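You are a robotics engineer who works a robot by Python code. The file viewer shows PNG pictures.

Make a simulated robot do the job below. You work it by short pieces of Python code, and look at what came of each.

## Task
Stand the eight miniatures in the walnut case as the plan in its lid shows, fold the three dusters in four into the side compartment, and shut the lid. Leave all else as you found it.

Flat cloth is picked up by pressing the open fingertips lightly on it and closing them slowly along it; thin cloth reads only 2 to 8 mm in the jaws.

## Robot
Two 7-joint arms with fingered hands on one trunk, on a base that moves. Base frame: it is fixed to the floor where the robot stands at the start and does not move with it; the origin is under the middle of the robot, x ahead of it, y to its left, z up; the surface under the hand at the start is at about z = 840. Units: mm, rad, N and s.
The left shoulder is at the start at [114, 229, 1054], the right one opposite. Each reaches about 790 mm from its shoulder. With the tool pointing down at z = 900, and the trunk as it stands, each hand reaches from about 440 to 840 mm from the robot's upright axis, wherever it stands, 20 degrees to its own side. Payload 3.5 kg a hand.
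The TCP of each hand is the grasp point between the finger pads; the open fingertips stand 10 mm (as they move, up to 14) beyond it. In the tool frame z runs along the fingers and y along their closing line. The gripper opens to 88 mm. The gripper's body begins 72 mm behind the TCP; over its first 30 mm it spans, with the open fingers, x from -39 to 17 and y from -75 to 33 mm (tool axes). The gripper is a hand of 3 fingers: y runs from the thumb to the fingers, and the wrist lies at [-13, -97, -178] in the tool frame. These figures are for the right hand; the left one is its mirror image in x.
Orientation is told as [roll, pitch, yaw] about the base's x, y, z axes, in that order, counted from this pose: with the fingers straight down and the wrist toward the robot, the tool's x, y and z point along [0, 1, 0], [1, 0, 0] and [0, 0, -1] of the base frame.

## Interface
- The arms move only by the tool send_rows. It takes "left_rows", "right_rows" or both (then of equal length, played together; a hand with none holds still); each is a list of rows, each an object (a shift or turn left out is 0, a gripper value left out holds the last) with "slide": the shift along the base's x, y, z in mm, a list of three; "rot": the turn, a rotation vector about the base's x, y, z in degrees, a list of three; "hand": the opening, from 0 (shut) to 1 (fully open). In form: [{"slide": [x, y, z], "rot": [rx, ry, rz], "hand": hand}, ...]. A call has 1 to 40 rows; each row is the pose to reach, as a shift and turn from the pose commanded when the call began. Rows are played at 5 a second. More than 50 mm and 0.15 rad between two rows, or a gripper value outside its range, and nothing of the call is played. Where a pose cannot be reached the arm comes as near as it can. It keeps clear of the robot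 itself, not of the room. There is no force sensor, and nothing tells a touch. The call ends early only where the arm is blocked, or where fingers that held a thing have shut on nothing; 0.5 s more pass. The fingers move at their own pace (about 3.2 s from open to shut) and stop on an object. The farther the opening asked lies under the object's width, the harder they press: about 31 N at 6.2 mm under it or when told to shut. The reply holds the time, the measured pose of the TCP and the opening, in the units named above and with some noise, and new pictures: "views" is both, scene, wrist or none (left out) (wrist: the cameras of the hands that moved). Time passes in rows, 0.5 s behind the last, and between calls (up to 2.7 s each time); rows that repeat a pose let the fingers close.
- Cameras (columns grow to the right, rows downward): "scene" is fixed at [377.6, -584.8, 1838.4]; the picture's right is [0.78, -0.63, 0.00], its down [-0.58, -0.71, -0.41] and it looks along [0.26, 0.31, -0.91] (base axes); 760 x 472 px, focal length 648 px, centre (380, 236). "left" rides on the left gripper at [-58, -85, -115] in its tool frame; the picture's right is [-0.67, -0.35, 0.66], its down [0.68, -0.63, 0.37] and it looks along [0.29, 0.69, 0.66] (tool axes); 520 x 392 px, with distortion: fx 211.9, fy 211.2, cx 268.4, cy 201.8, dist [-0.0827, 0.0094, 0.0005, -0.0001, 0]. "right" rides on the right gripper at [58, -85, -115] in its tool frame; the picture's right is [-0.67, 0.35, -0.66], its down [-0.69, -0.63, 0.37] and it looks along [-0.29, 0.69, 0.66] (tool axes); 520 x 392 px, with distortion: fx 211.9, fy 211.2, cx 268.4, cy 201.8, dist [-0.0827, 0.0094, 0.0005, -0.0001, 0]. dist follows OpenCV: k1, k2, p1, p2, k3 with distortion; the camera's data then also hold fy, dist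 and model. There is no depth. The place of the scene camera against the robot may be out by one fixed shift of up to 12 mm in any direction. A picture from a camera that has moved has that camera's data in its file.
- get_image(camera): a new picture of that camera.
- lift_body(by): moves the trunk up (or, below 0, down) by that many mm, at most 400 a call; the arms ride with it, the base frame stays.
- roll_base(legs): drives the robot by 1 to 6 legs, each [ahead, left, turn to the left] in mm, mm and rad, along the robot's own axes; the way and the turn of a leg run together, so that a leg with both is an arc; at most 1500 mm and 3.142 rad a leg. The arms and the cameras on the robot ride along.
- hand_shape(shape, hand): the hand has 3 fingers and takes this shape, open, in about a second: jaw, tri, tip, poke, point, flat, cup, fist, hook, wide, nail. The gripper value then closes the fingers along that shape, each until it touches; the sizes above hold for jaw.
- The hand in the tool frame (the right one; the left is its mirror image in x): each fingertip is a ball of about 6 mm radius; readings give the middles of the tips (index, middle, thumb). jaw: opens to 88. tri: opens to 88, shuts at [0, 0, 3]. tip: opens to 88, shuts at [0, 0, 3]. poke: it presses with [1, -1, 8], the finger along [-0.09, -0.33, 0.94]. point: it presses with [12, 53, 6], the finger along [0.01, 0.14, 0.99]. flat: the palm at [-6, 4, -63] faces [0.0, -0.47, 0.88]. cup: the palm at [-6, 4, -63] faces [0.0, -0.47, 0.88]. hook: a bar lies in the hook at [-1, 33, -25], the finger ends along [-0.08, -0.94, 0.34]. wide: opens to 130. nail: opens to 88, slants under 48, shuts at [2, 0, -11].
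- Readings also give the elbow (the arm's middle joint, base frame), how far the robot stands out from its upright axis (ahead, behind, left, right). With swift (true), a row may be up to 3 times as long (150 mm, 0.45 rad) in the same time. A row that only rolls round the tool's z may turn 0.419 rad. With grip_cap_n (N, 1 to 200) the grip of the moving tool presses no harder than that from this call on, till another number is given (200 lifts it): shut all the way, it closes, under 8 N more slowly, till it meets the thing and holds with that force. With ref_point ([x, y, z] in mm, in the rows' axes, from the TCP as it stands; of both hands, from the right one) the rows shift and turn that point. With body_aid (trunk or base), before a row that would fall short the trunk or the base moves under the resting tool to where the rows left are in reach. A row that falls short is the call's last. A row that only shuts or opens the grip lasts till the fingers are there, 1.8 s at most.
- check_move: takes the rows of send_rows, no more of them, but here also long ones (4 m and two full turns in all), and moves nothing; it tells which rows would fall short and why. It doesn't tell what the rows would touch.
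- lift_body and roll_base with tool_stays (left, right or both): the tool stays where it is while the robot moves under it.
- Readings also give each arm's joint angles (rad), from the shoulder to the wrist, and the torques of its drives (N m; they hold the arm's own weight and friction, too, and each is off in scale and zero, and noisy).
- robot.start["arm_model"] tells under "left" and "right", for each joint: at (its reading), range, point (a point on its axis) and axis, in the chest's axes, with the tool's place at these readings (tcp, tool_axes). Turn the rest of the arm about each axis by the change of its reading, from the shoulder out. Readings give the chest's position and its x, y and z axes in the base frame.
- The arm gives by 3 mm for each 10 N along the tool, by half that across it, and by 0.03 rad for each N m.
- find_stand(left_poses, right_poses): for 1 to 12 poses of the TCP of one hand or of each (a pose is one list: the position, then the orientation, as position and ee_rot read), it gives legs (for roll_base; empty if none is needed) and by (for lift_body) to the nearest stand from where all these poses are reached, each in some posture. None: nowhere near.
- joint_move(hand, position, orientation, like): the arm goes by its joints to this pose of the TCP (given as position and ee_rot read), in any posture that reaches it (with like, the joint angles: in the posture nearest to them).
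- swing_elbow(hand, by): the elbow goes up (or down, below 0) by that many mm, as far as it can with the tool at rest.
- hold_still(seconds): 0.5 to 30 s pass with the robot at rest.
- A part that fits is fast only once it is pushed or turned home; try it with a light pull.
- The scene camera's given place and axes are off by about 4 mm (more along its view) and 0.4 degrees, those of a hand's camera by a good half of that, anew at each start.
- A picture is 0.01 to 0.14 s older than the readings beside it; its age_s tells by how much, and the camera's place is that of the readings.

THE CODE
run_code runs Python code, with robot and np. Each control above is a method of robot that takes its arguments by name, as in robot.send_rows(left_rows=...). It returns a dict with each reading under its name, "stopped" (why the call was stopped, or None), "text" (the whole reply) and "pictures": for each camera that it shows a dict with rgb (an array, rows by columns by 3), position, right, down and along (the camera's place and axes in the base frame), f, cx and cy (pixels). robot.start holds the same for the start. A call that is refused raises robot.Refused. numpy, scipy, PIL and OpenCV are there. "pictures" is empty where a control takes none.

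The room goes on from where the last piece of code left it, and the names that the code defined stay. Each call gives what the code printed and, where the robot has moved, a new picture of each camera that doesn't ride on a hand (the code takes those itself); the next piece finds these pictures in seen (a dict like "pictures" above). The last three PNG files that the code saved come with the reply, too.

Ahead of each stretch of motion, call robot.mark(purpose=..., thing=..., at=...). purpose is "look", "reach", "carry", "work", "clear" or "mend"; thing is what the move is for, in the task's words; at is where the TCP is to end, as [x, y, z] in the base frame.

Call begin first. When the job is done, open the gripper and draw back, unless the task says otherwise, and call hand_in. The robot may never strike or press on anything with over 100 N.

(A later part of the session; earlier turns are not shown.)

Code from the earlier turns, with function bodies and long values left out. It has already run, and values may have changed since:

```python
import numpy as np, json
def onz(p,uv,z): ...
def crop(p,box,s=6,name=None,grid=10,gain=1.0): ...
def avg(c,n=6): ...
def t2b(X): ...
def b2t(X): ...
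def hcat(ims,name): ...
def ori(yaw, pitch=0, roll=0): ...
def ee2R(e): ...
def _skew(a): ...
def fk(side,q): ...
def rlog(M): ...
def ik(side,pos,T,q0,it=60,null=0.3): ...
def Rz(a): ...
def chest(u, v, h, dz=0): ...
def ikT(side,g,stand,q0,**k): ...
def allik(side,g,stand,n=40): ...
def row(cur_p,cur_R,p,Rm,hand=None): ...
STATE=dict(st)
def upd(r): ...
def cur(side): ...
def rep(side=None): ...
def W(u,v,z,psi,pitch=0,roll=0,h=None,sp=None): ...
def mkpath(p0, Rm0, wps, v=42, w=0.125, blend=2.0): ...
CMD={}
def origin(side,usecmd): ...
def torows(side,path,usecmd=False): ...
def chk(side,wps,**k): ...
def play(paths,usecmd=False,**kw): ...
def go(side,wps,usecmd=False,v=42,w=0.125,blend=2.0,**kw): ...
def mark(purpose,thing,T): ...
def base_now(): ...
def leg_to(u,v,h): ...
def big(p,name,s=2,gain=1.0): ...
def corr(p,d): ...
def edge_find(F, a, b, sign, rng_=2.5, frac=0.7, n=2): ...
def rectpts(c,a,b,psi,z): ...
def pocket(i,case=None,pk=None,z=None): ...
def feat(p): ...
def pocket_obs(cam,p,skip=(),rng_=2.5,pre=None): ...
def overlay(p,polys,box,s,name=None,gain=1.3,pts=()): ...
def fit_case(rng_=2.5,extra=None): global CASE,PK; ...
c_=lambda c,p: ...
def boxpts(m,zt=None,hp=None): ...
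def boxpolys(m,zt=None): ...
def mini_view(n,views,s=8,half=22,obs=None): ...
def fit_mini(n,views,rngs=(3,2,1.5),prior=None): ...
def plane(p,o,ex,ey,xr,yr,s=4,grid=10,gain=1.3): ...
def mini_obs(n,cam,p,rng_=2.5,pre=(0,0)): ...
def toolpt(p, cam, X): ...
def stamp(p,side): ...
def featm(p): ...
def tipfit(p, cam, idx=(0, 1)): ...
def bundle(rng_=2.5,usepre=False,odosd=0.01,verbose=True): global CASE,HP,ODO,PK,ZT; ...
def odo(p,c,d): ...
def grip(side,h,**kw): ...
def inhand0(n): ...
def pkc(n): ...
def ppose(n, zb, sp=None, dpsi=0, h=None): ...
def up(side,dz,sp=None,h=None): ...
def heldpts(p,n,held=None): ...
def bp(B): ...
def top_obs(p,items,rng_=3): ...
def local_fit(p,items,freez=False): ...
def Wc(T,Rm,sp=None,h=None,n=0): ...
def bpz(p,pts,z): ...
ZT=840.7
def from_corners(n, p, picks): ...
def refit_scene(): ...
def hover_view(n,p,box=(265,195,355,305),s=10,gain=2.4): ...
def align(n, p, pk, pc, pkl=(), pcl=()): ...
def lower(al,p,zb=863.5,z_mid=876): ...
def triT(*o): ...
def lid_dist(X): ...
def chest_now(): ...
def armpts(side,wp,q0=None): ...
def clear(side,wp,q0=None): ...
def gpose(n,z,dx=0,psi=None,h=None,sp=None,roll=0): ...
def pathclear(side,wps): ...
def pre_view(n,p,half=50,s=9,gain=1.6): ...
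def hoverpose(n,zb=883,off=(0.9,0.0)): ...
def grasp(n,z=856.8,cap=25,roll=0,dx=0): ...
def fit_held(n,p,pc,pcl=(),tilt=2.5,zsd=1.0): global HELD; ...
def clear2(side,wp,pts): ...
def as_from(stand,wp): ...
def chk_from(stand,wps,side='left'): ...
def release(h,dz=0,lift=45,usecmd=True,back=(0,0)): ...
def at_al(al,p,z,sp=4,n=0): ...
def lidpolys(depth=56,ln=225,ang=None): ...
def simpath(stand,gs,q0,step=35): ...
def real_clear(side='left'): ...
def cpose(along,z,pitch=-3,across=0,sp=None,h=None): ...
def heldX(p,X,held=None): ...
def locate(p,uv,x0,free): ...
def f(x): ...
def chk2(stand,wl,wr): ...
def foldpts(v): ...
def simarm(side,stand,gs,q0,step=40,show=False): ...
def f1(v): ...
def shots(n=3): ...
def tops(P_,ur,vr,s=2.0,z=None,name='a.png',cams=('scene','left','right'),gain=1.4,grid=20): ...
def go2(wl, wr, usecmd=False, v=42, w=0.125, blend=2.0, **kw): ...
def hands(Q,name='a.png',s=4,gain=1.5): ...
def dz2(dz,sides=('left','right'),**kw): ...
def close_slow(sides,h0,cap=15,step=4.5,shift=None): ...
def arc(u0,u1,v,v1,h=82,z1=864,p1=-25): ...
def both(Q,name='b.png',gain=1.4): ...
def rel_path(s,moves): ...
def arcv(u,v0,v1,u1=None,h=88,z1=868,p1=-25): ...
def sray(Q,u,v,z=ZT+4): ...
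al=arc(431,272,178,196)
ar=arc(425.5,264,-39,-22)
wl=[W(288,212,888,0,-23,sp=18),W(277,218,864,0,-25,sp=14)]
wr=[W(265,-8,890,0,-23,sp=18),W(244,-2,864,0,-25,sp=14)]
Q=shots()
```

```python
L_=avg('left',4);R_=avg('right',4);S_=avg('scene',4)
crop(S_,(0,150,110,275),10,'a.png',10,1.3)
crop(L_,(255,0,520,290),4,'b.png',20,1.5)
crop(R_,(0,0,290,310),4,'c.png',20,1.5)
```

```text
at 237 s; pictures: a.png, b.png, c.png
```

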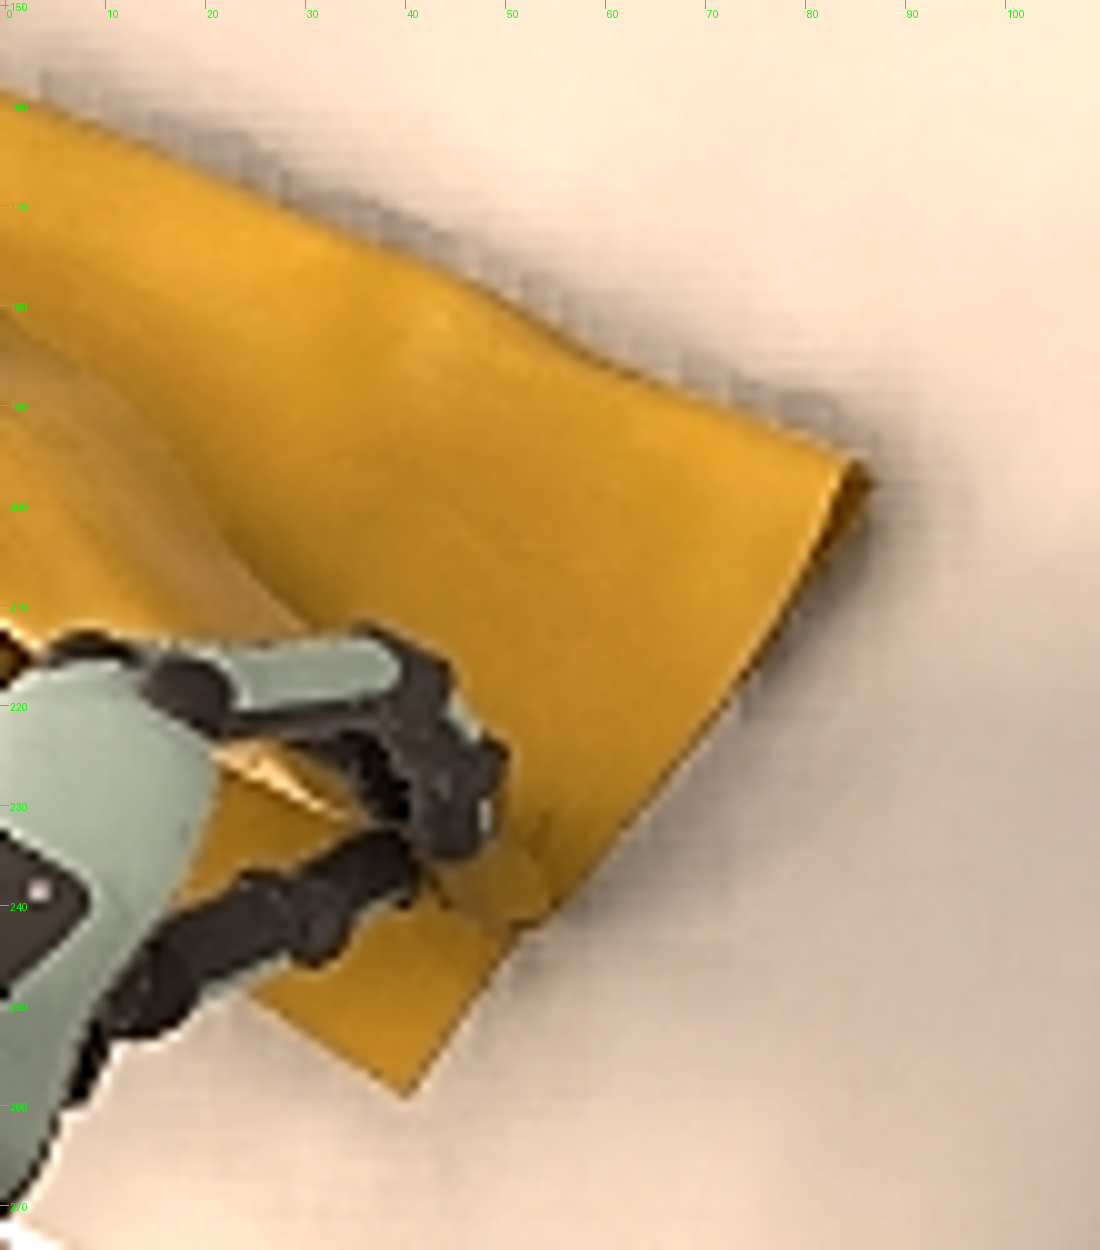

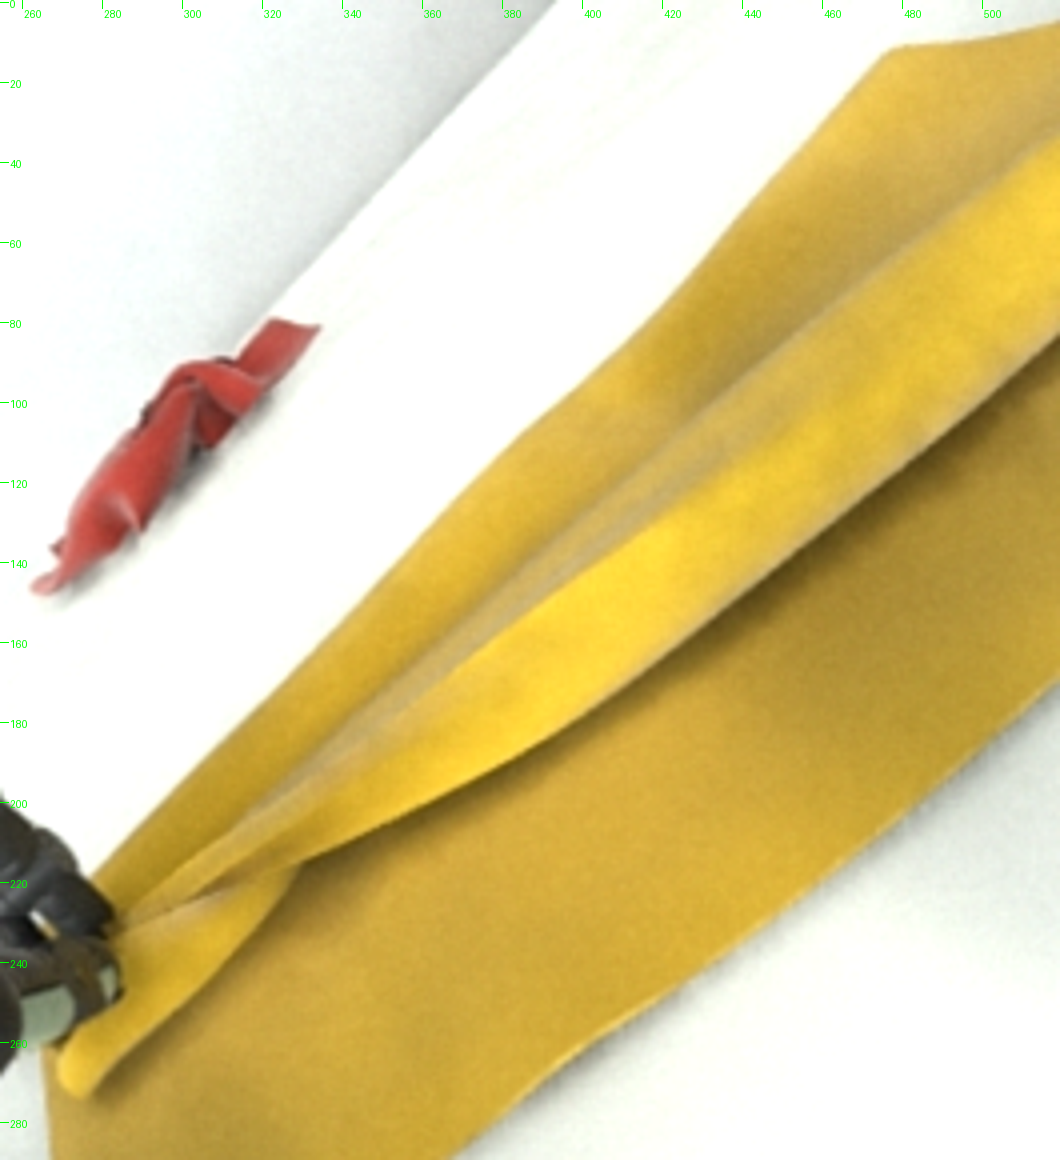

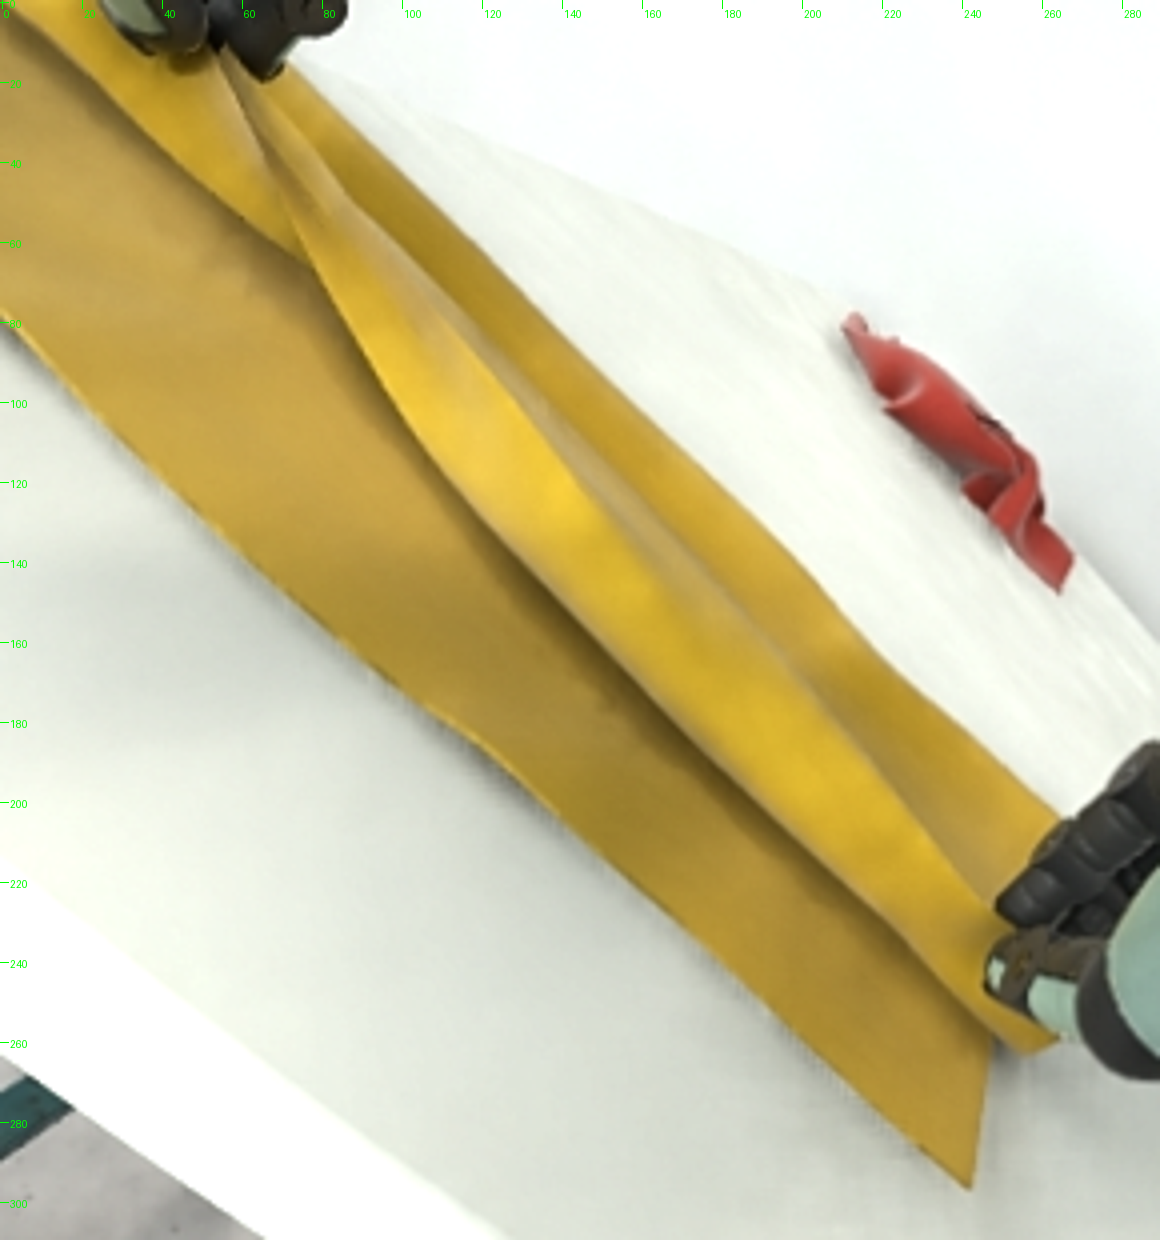

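```python
mark('clear','yellow duster',(215,-2,886))
paths={s:rel_path(s,[((-18,0,7),6,32),((-40,0,22),3,50)]) for s in('left','right')}
print(chk2(None,[dict(p=paths['left'][-1][0],R=paths['left'][-1][1])],[dict(p=paths['right'][-1][0],R=paths['right'][-1][1])]))
play(paths,True);rep()
Q=shots()
tops(Q,(150,450),(-80,280),1.7,z=ZT+4,name='a.png',gain=1.1)
both(Q,'b.png',1.1)
```

```text
ok
left T [236.8 218.4 885.7] roll,pitch,psi [ -0.2 -25.   -0. ] w 49.0 q [ 1.13  1.23 -0.8   2.44  0.95 -1.81  1.96] elbT [ -0. 508. 977.]
right T [204.1  -1.7 885.9] roll,pitch,psi [ -0.3 -24.8   0.1] w 48.3 q [ 1.87  0.79 -1.49  2.33  1.33 -2.23  2.73] elbT [ 109. -286. 1071.]
t 239.2 stopped None
at 239 s; pictures: scene, a.png, b.png
```

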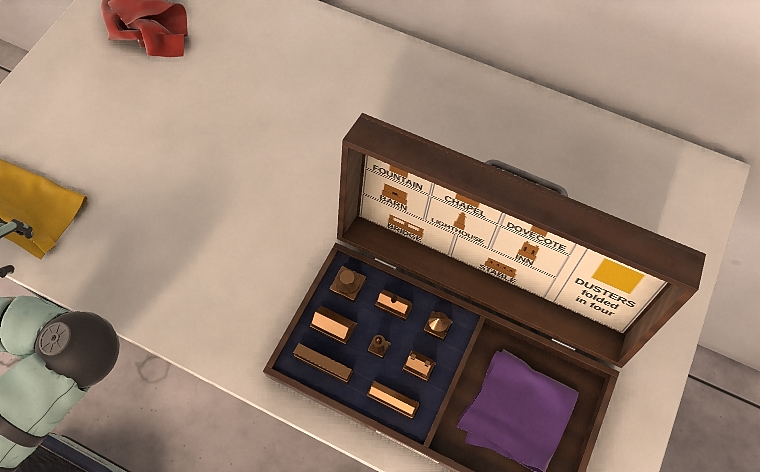

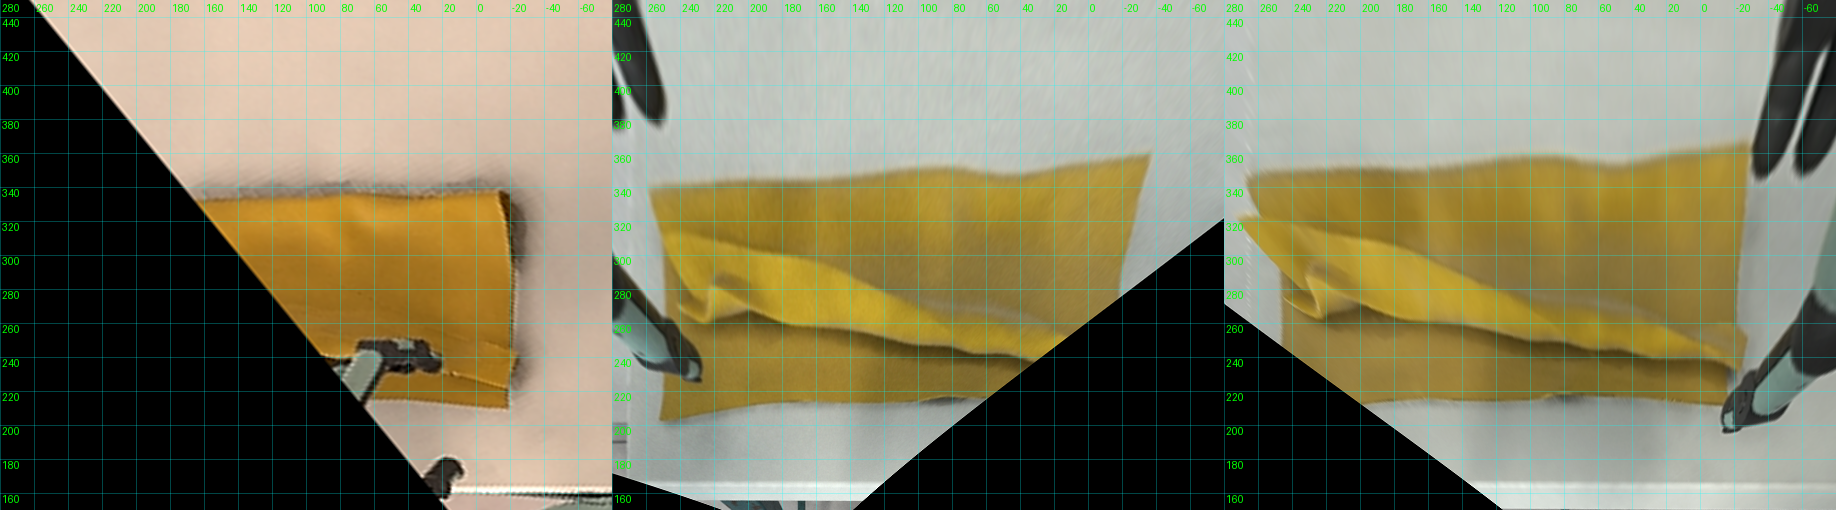

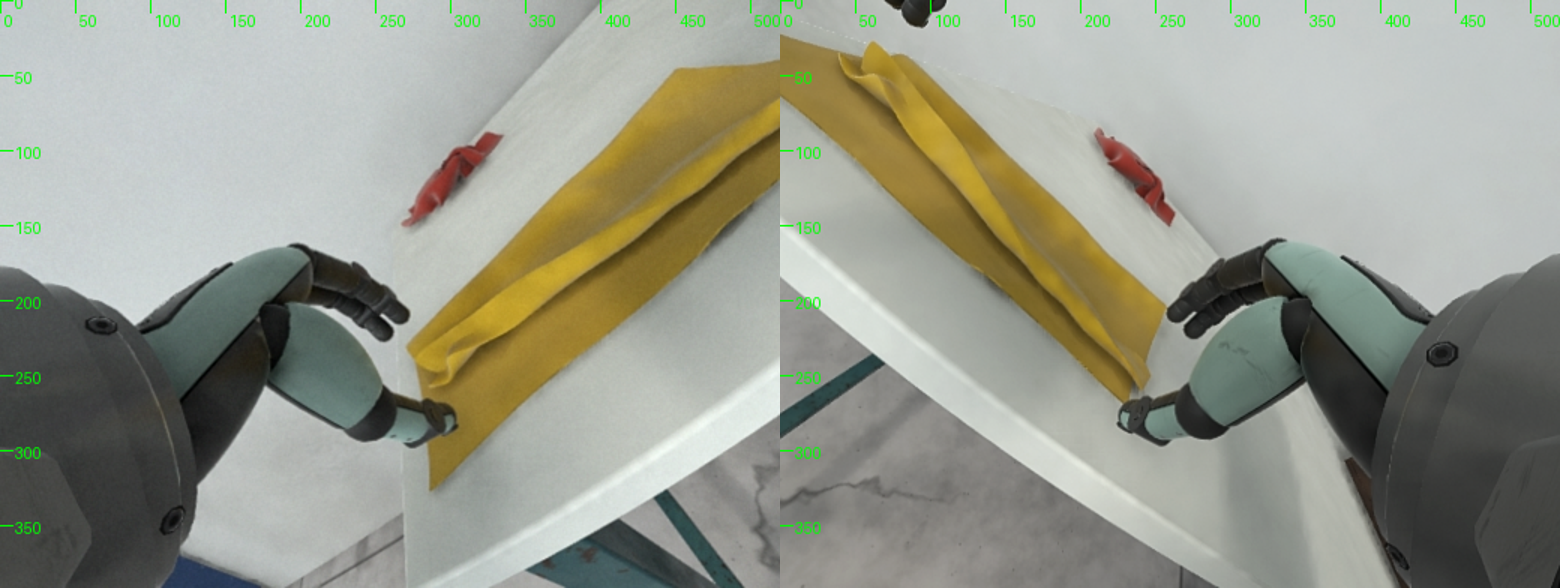

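```python
L_=avg('left',4);R_=avg('right',4);S_=avg('scene',4)
hcat([crop(L_,(262,170,372,280),8,None,10,1.5),crop(R_,(20,10,130,120),8,None,10,1.5)],'a.png')
hcat([crop(S_,(0,180,100,275),8,None,10,1.4),crop(R_,(165,160,275,280),7,None,10,1.5)],'b.png')
```

```text
at 239 s; pictures: a.png, b.png
```

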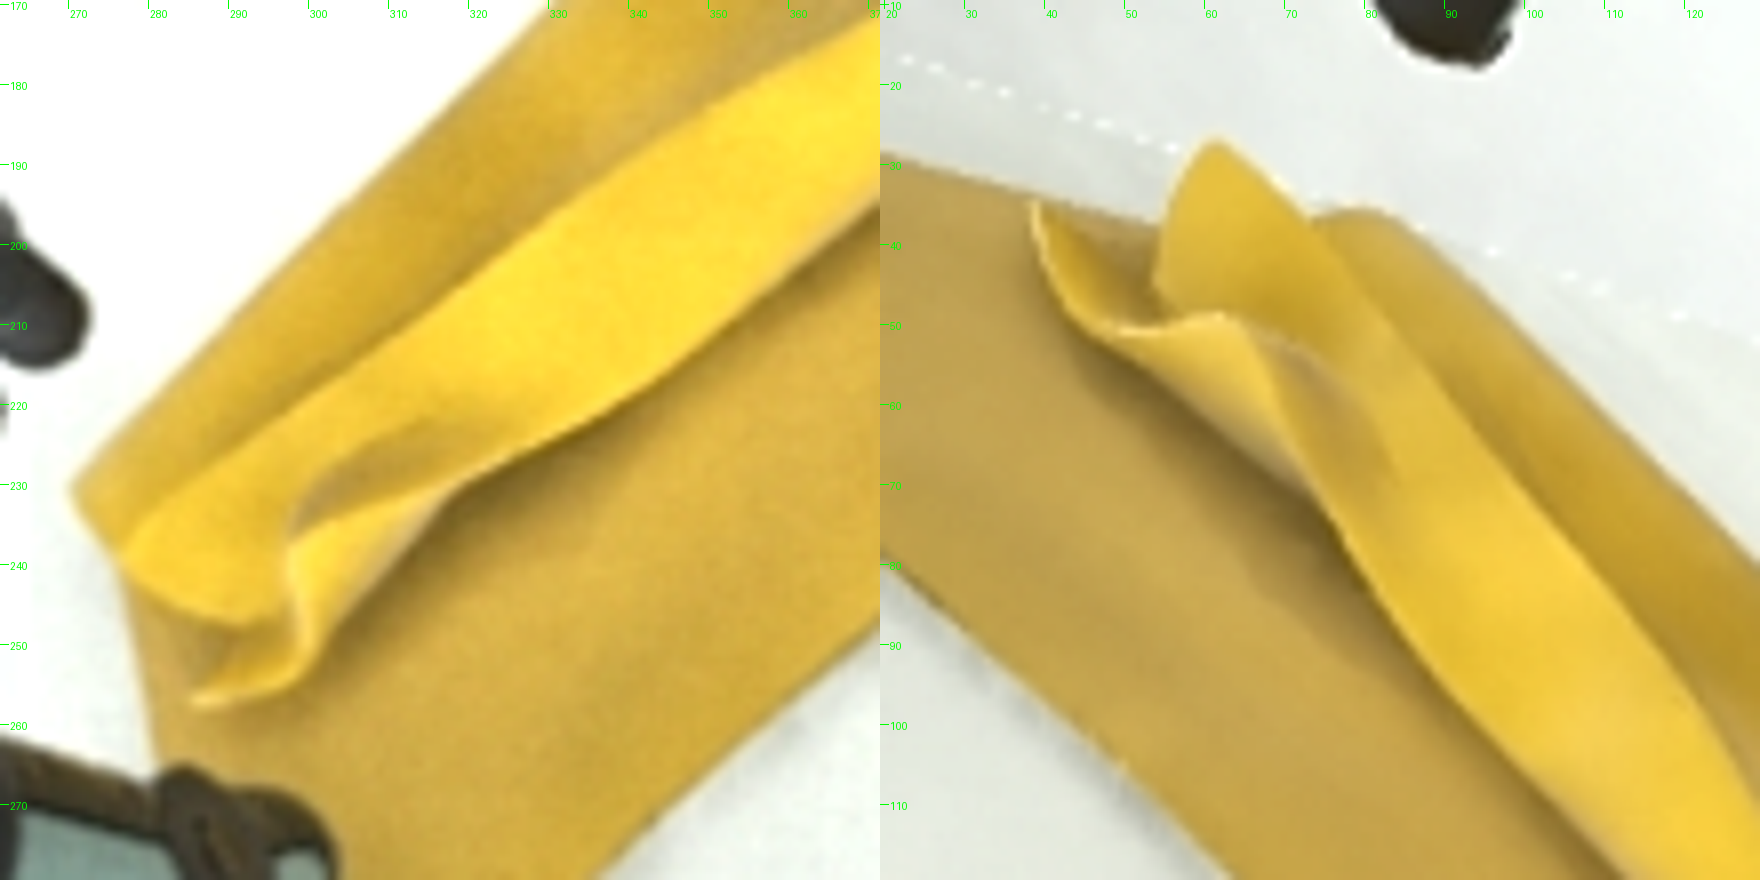

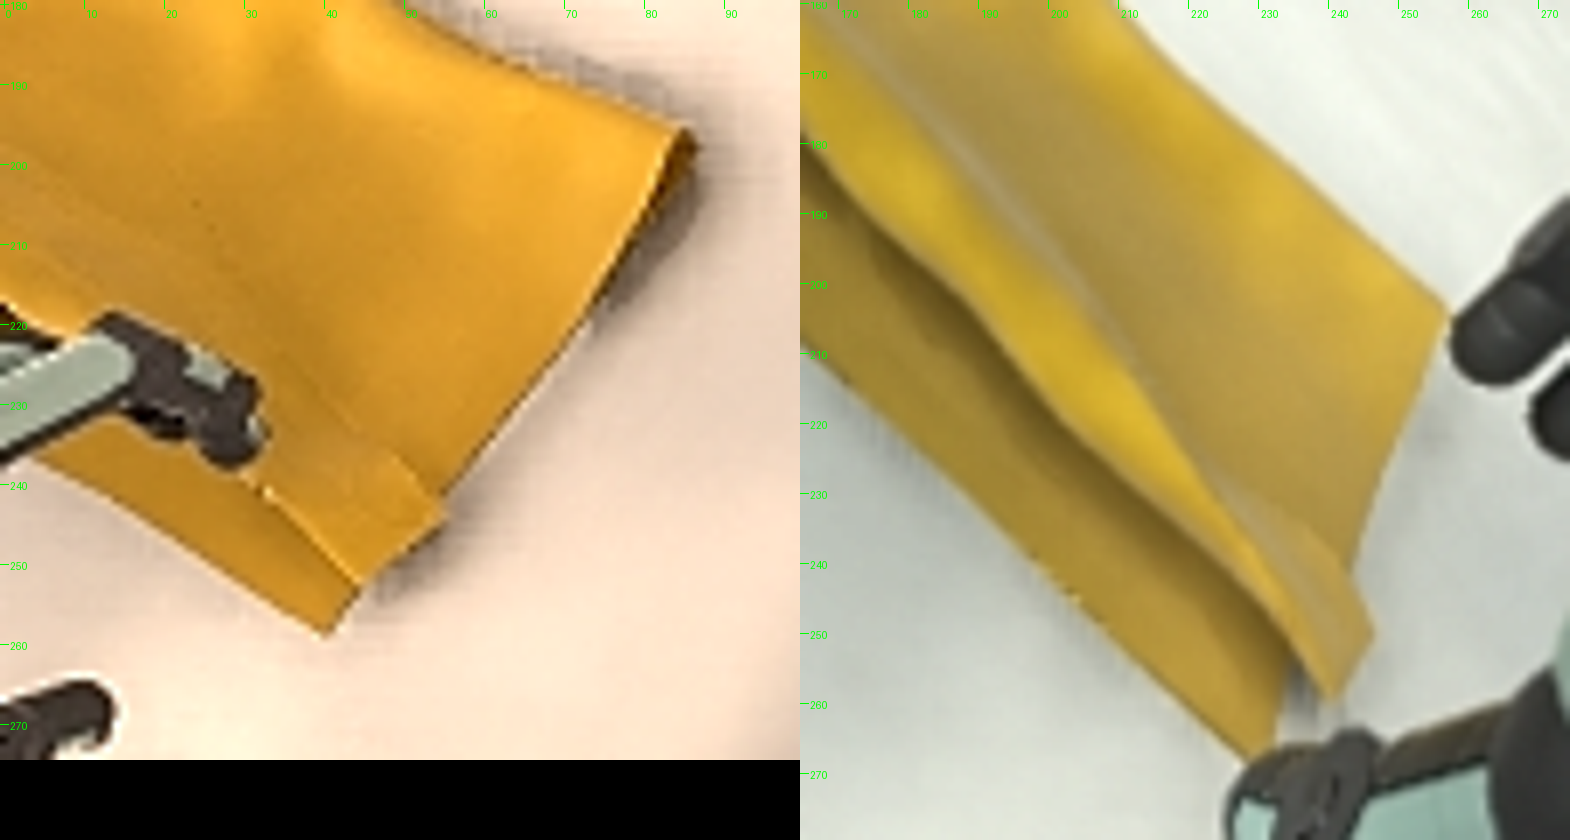

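```python
for a,b in (((276.5,239),(61.5,27)),((297.5,238),(62,48.5)),((285.5,257),(39,34.5)),((270,230),(80,35.5)),((318,230.5),(75,72))):
    print(triT(('left',L_,a),('right',R_,b)))
for a,b in (((55.5,243.5),(246.5,250)),((44.5,252),(240.5,260)),((85,195.5),(257,203.5))):
    print(triT(('scene',S_,a),('right',R_,b)))
def WF(uf,v,zf,psi,pitch,h,sp=None):
    # way point given by the place of the finger balls' middle
    Rm=ori(psi+25,pitch,0);p=t2b([uf,v,zf])-Rm@np.array([0,h/2+6.7,3.])
    return dict(p=p,R=Rm,h=h,sp=sp)
wl=[WF(305,205,890,0,8,60),WF(312,205,866,0,14,60),WF(303,205,854,0,14,60,12),WF(280,205,851.5,0,14,60,16),WF(200,205,851.5,0,14,60,18),WF(185,205,880,0,12,60,18)]
wr=[WF(270,45,890,0,8,60),WF(275,45,866,0,14,60),WF(270,45,852,0,14,60,12),WF(255,45,851.5,0,14,60,16),WF(198,45,851.5,0,14,60,18),WF(185,45,880,0,12,60,18)]
print(chk2(None,wl,wr))
print([b2t(w['p']).round() for w in wl])
```

```text
(array([278.9, 235.2, 862.7]), [1.0, 1.1])
(array([268.8, 217.3, 853.7]), [0.6, 0.7])
(array([269. , 240.1, 847.1]), [1.1, 1.4])
(array([319.1, 249.6, 853.9]), [0.4, 0.5])
(array([270.3, 199.6, 844.9]), [1.2, 1.3])
(array([243.7, -25. , 848.6]), [0.7, 1.3])
(array([223.1, -19.6, 850.2]), [0.6, 1.0])
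(array([335.7, -20.4, 855.8]), [0.4, 0.5])
ok
[array([269., 205., 898.]), array([277., 205., 878.]), array([268., 205., 866.]), array([245., 205., 863.]), array([165., 205., 863.]), array([150., 205., 891.])]
at 239 s; pictures: scene
```

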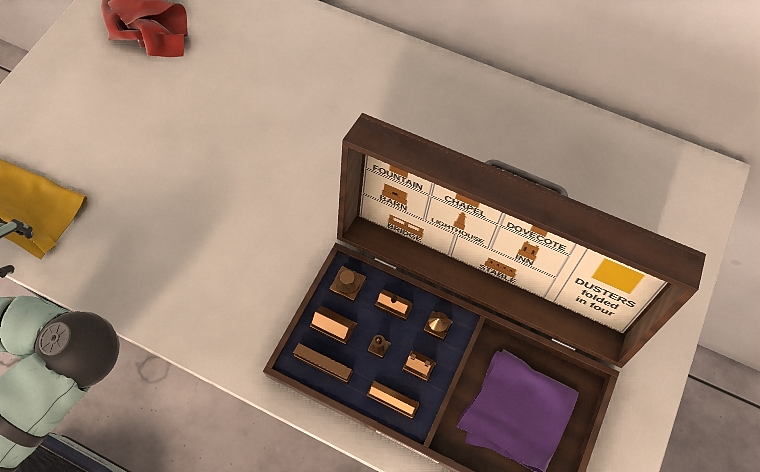

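```python
mark('mend','yellow duster',(277,216,860))
wl=[W(262,217,892,0,-10,h=50),W(277,216,882,0,0,h=50),W(277,216,861,0,0,sp=12)]
for w in wl[1:]: w['h']=30
print(chk2(None,wl+[W(290,212,920,0,0),W(333,205,955,0,0),W(290,222,935,0,-12),W(218,232,862,0,-25)],None))
go('left',wl,usecmd=True)
Q=shots()
hcat([crop(Q['left'],(240,170,370,300),7,None,10,1.4),crop(Q['right'],(10,0,140,130),7,None,10,1.4)],'a.png')
```

```text
ok
left T [276.9 216.2 860.8] roll,pitch,psi [-0.1 -0.2 -0. ] w 29.8 q [ 1.33  1.13 -0.85  2.04  1.46 -1.77  1.69] elbT [ 37. 477. 995.]
t 241.3 stopped None
at 241 s; pictures: scene, a.png
```

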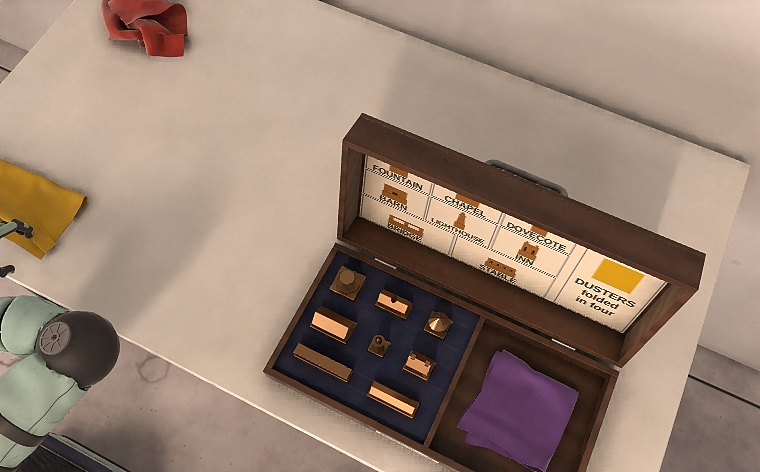

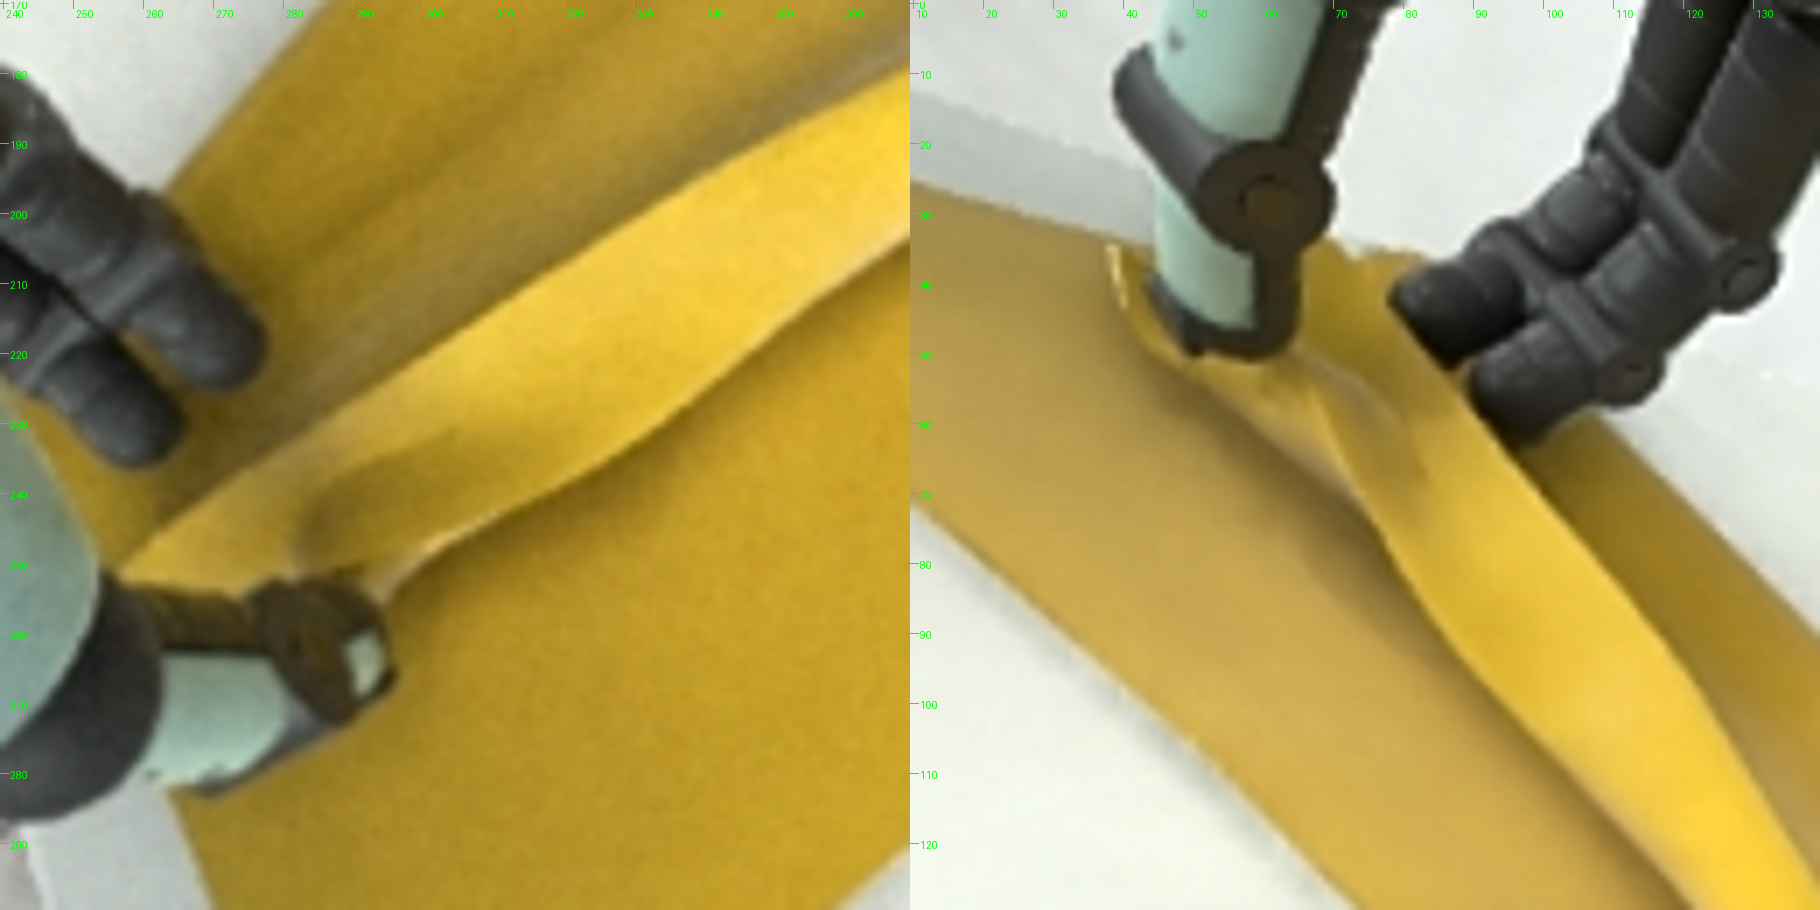

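```python
p,Rm=CMD['left']
play({'left':[(p+[0,0,-1.5],Rm,h) for h in (22,14,0,0)]},True,grip_cap_n=15);rep('left');print(STATE['left_fingertips'])
go('left',[W(280,216,885,0,0,sp=14),W(292,216,920,0,0,sp=20)],usecmd=True,blend=1)
Q=shots()
both(Q,'b.png',1.2);print(STATE['left_fingertips'])
```

```text
left T [276.4 216.  859.7] roll,pitch,psi [-0.1 -0.2 -0. ] w 0.0 q [ 1.33  1.13 -0.85  2.04  1.46 -1.77  1.7 ] elbT [ 37. 477. 994.]
t 244.0 stopped None
[[-4.0, -2.1, 2.0], [9.2, 3.3, 3.6], [0.9, -5.0, 3.4]]
left T [291.7 216.4 920.6] roll,pitch,psi [-0.1 -0.2 -0. ] w 0.0 q [ 1.48  1.13 -0.82  1.95  1.63 -1.85  1.66] elbT [  48.  468. 1027.]
t 245.5 stopped None
[[-5.1, -1.8, 1.9], [9.2, 3.3, 3.6], [0.9, -5.0, 3.4]]
at 246 s; pictures: scene, b.png
```

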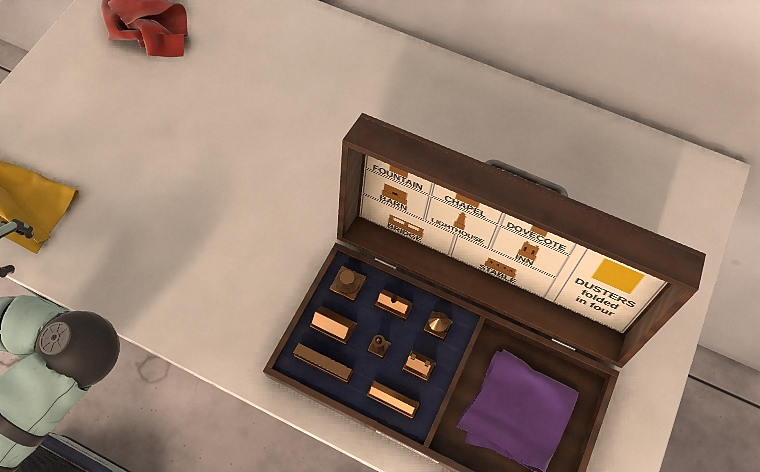

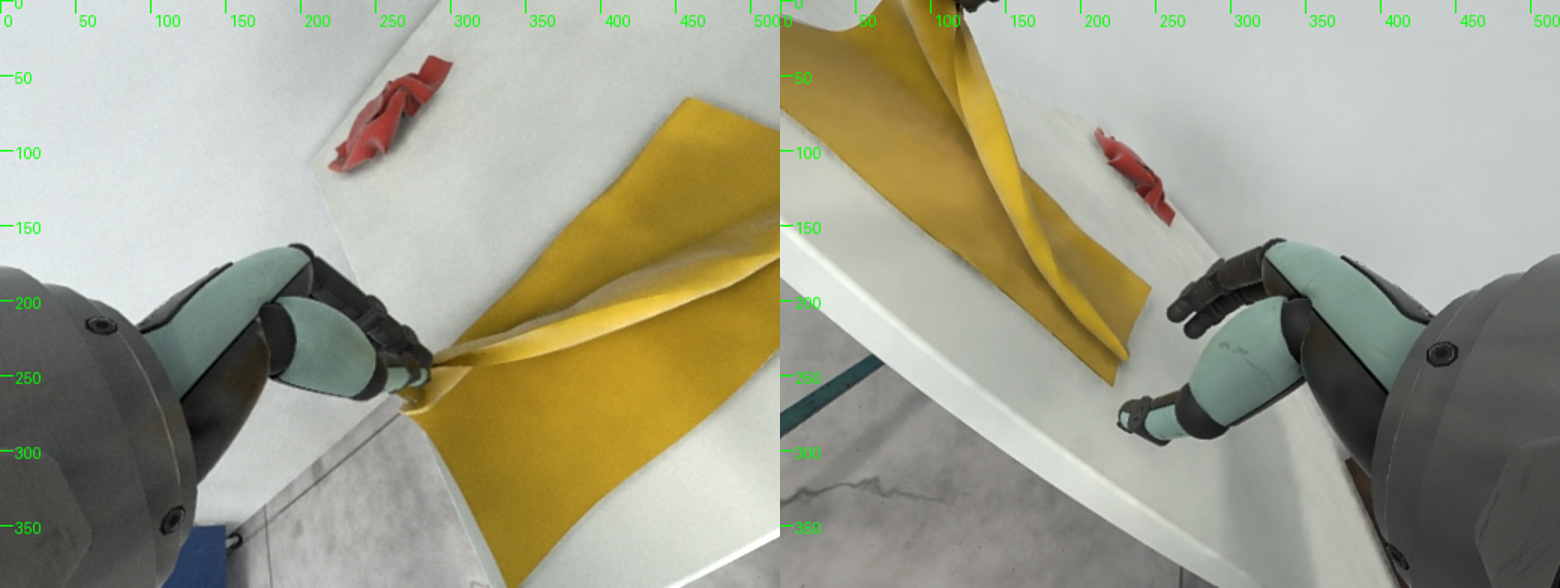

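```python
tops(Q,(150,450),(-60,300),1.7,z=ZT+2,name='a.png',gain=1.1)
L_=avg('left',4);R_=avg('right',4)
hcat([crop(L_,(240,170,400,330),6,None,10,1.4),crop(R_,(0,0,160,160),6,None,10,1.4)],'b.png')
```

```text
at 246 s; pictures: a.png, b.png
```

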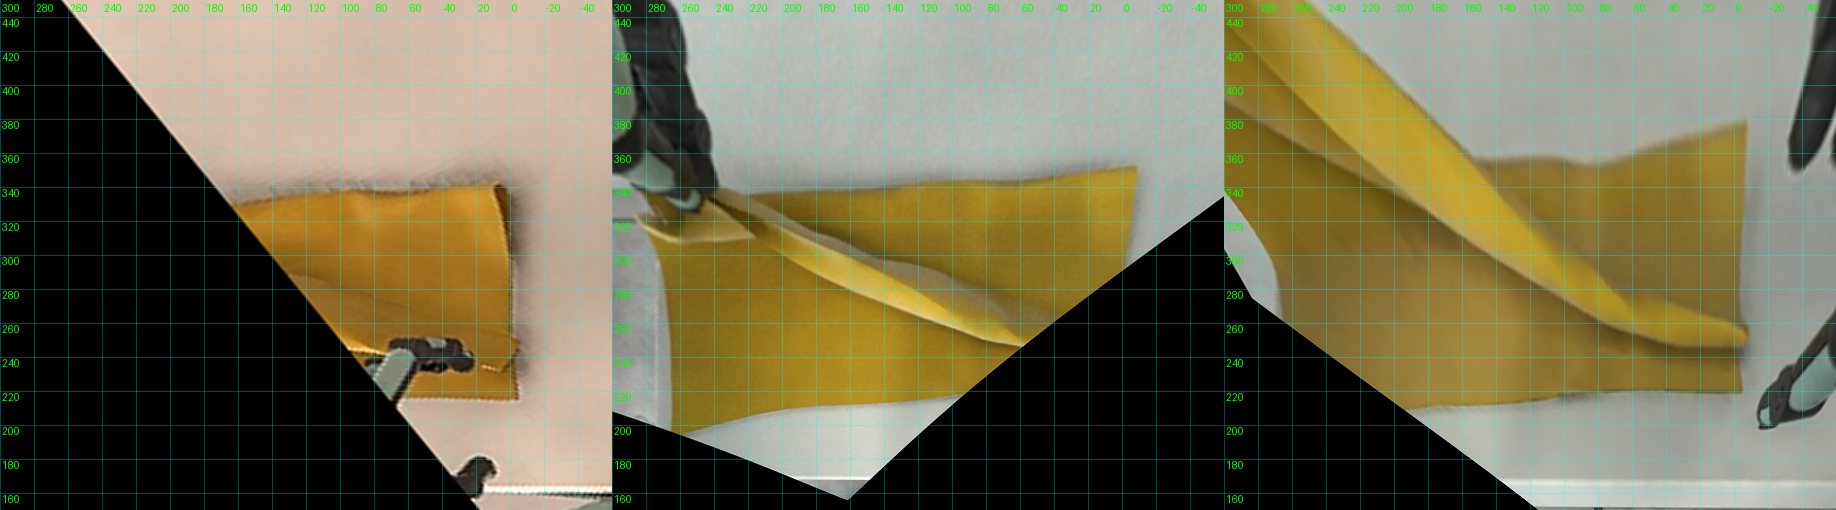

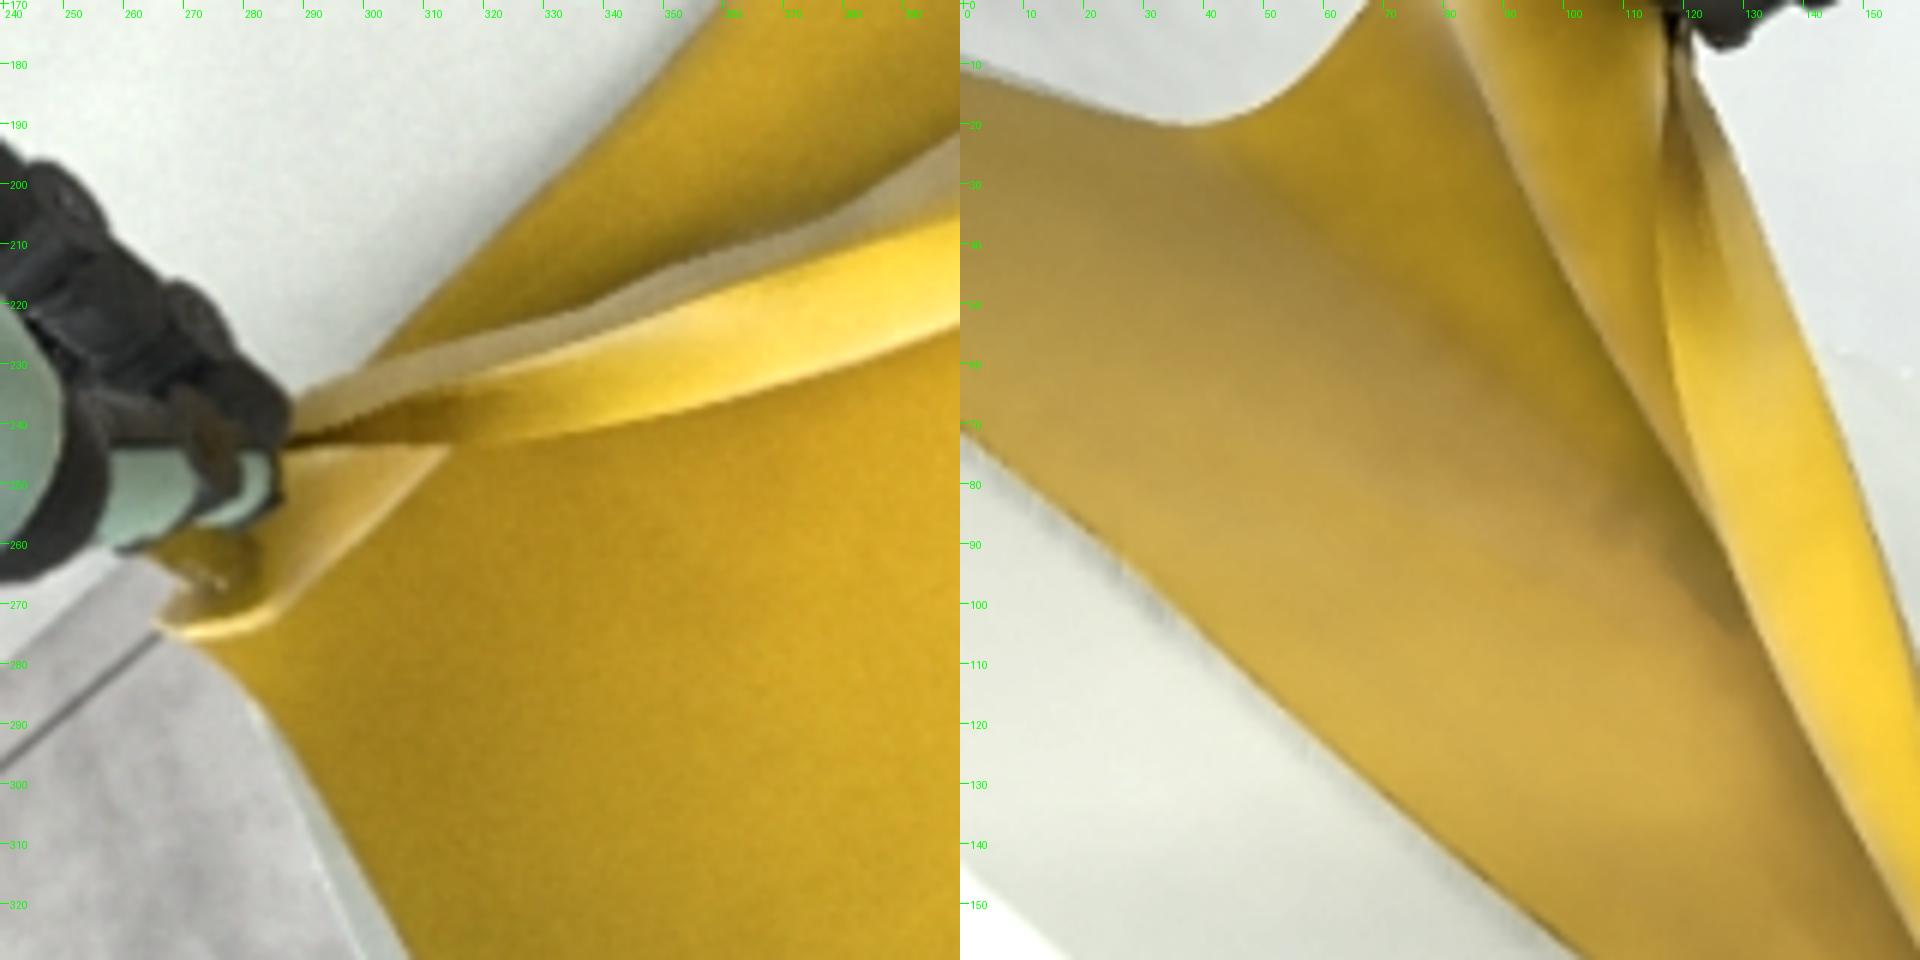

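```python
wl=[W(318,220,912,0,0,sp=16),W(338,228,892,0,0,sp=14),W(332,234,877,0,0,sp=12),W(315,239,866,0,3,sp=10)]
print(chk2(None,wl,None))
go('left',wl,usecmd=True)
Q=shots()
tops(Q,(150,450),(-60,300),1.7,z=ZT+4,name='a.png',gain=1.1)
hcat([crop(Q['left'],(220,150,400,330),5,None,10,1.4),crop(Q['right'],(0,0,180,180),5,None,10,1.4)],'b.png')
```

```text
ok
left T [314.8 239.9 866. ] roll,pitch,psi [ 0.  3. -0.] w 0.0 q [ 1.36  1.1  -0.82  1.83  1.52 -1.72  1.5 ] elbT [ 44. 471. 998.]
t 247.8 stopped None
at 248 s; pictures: scene, a.png, b.png
```

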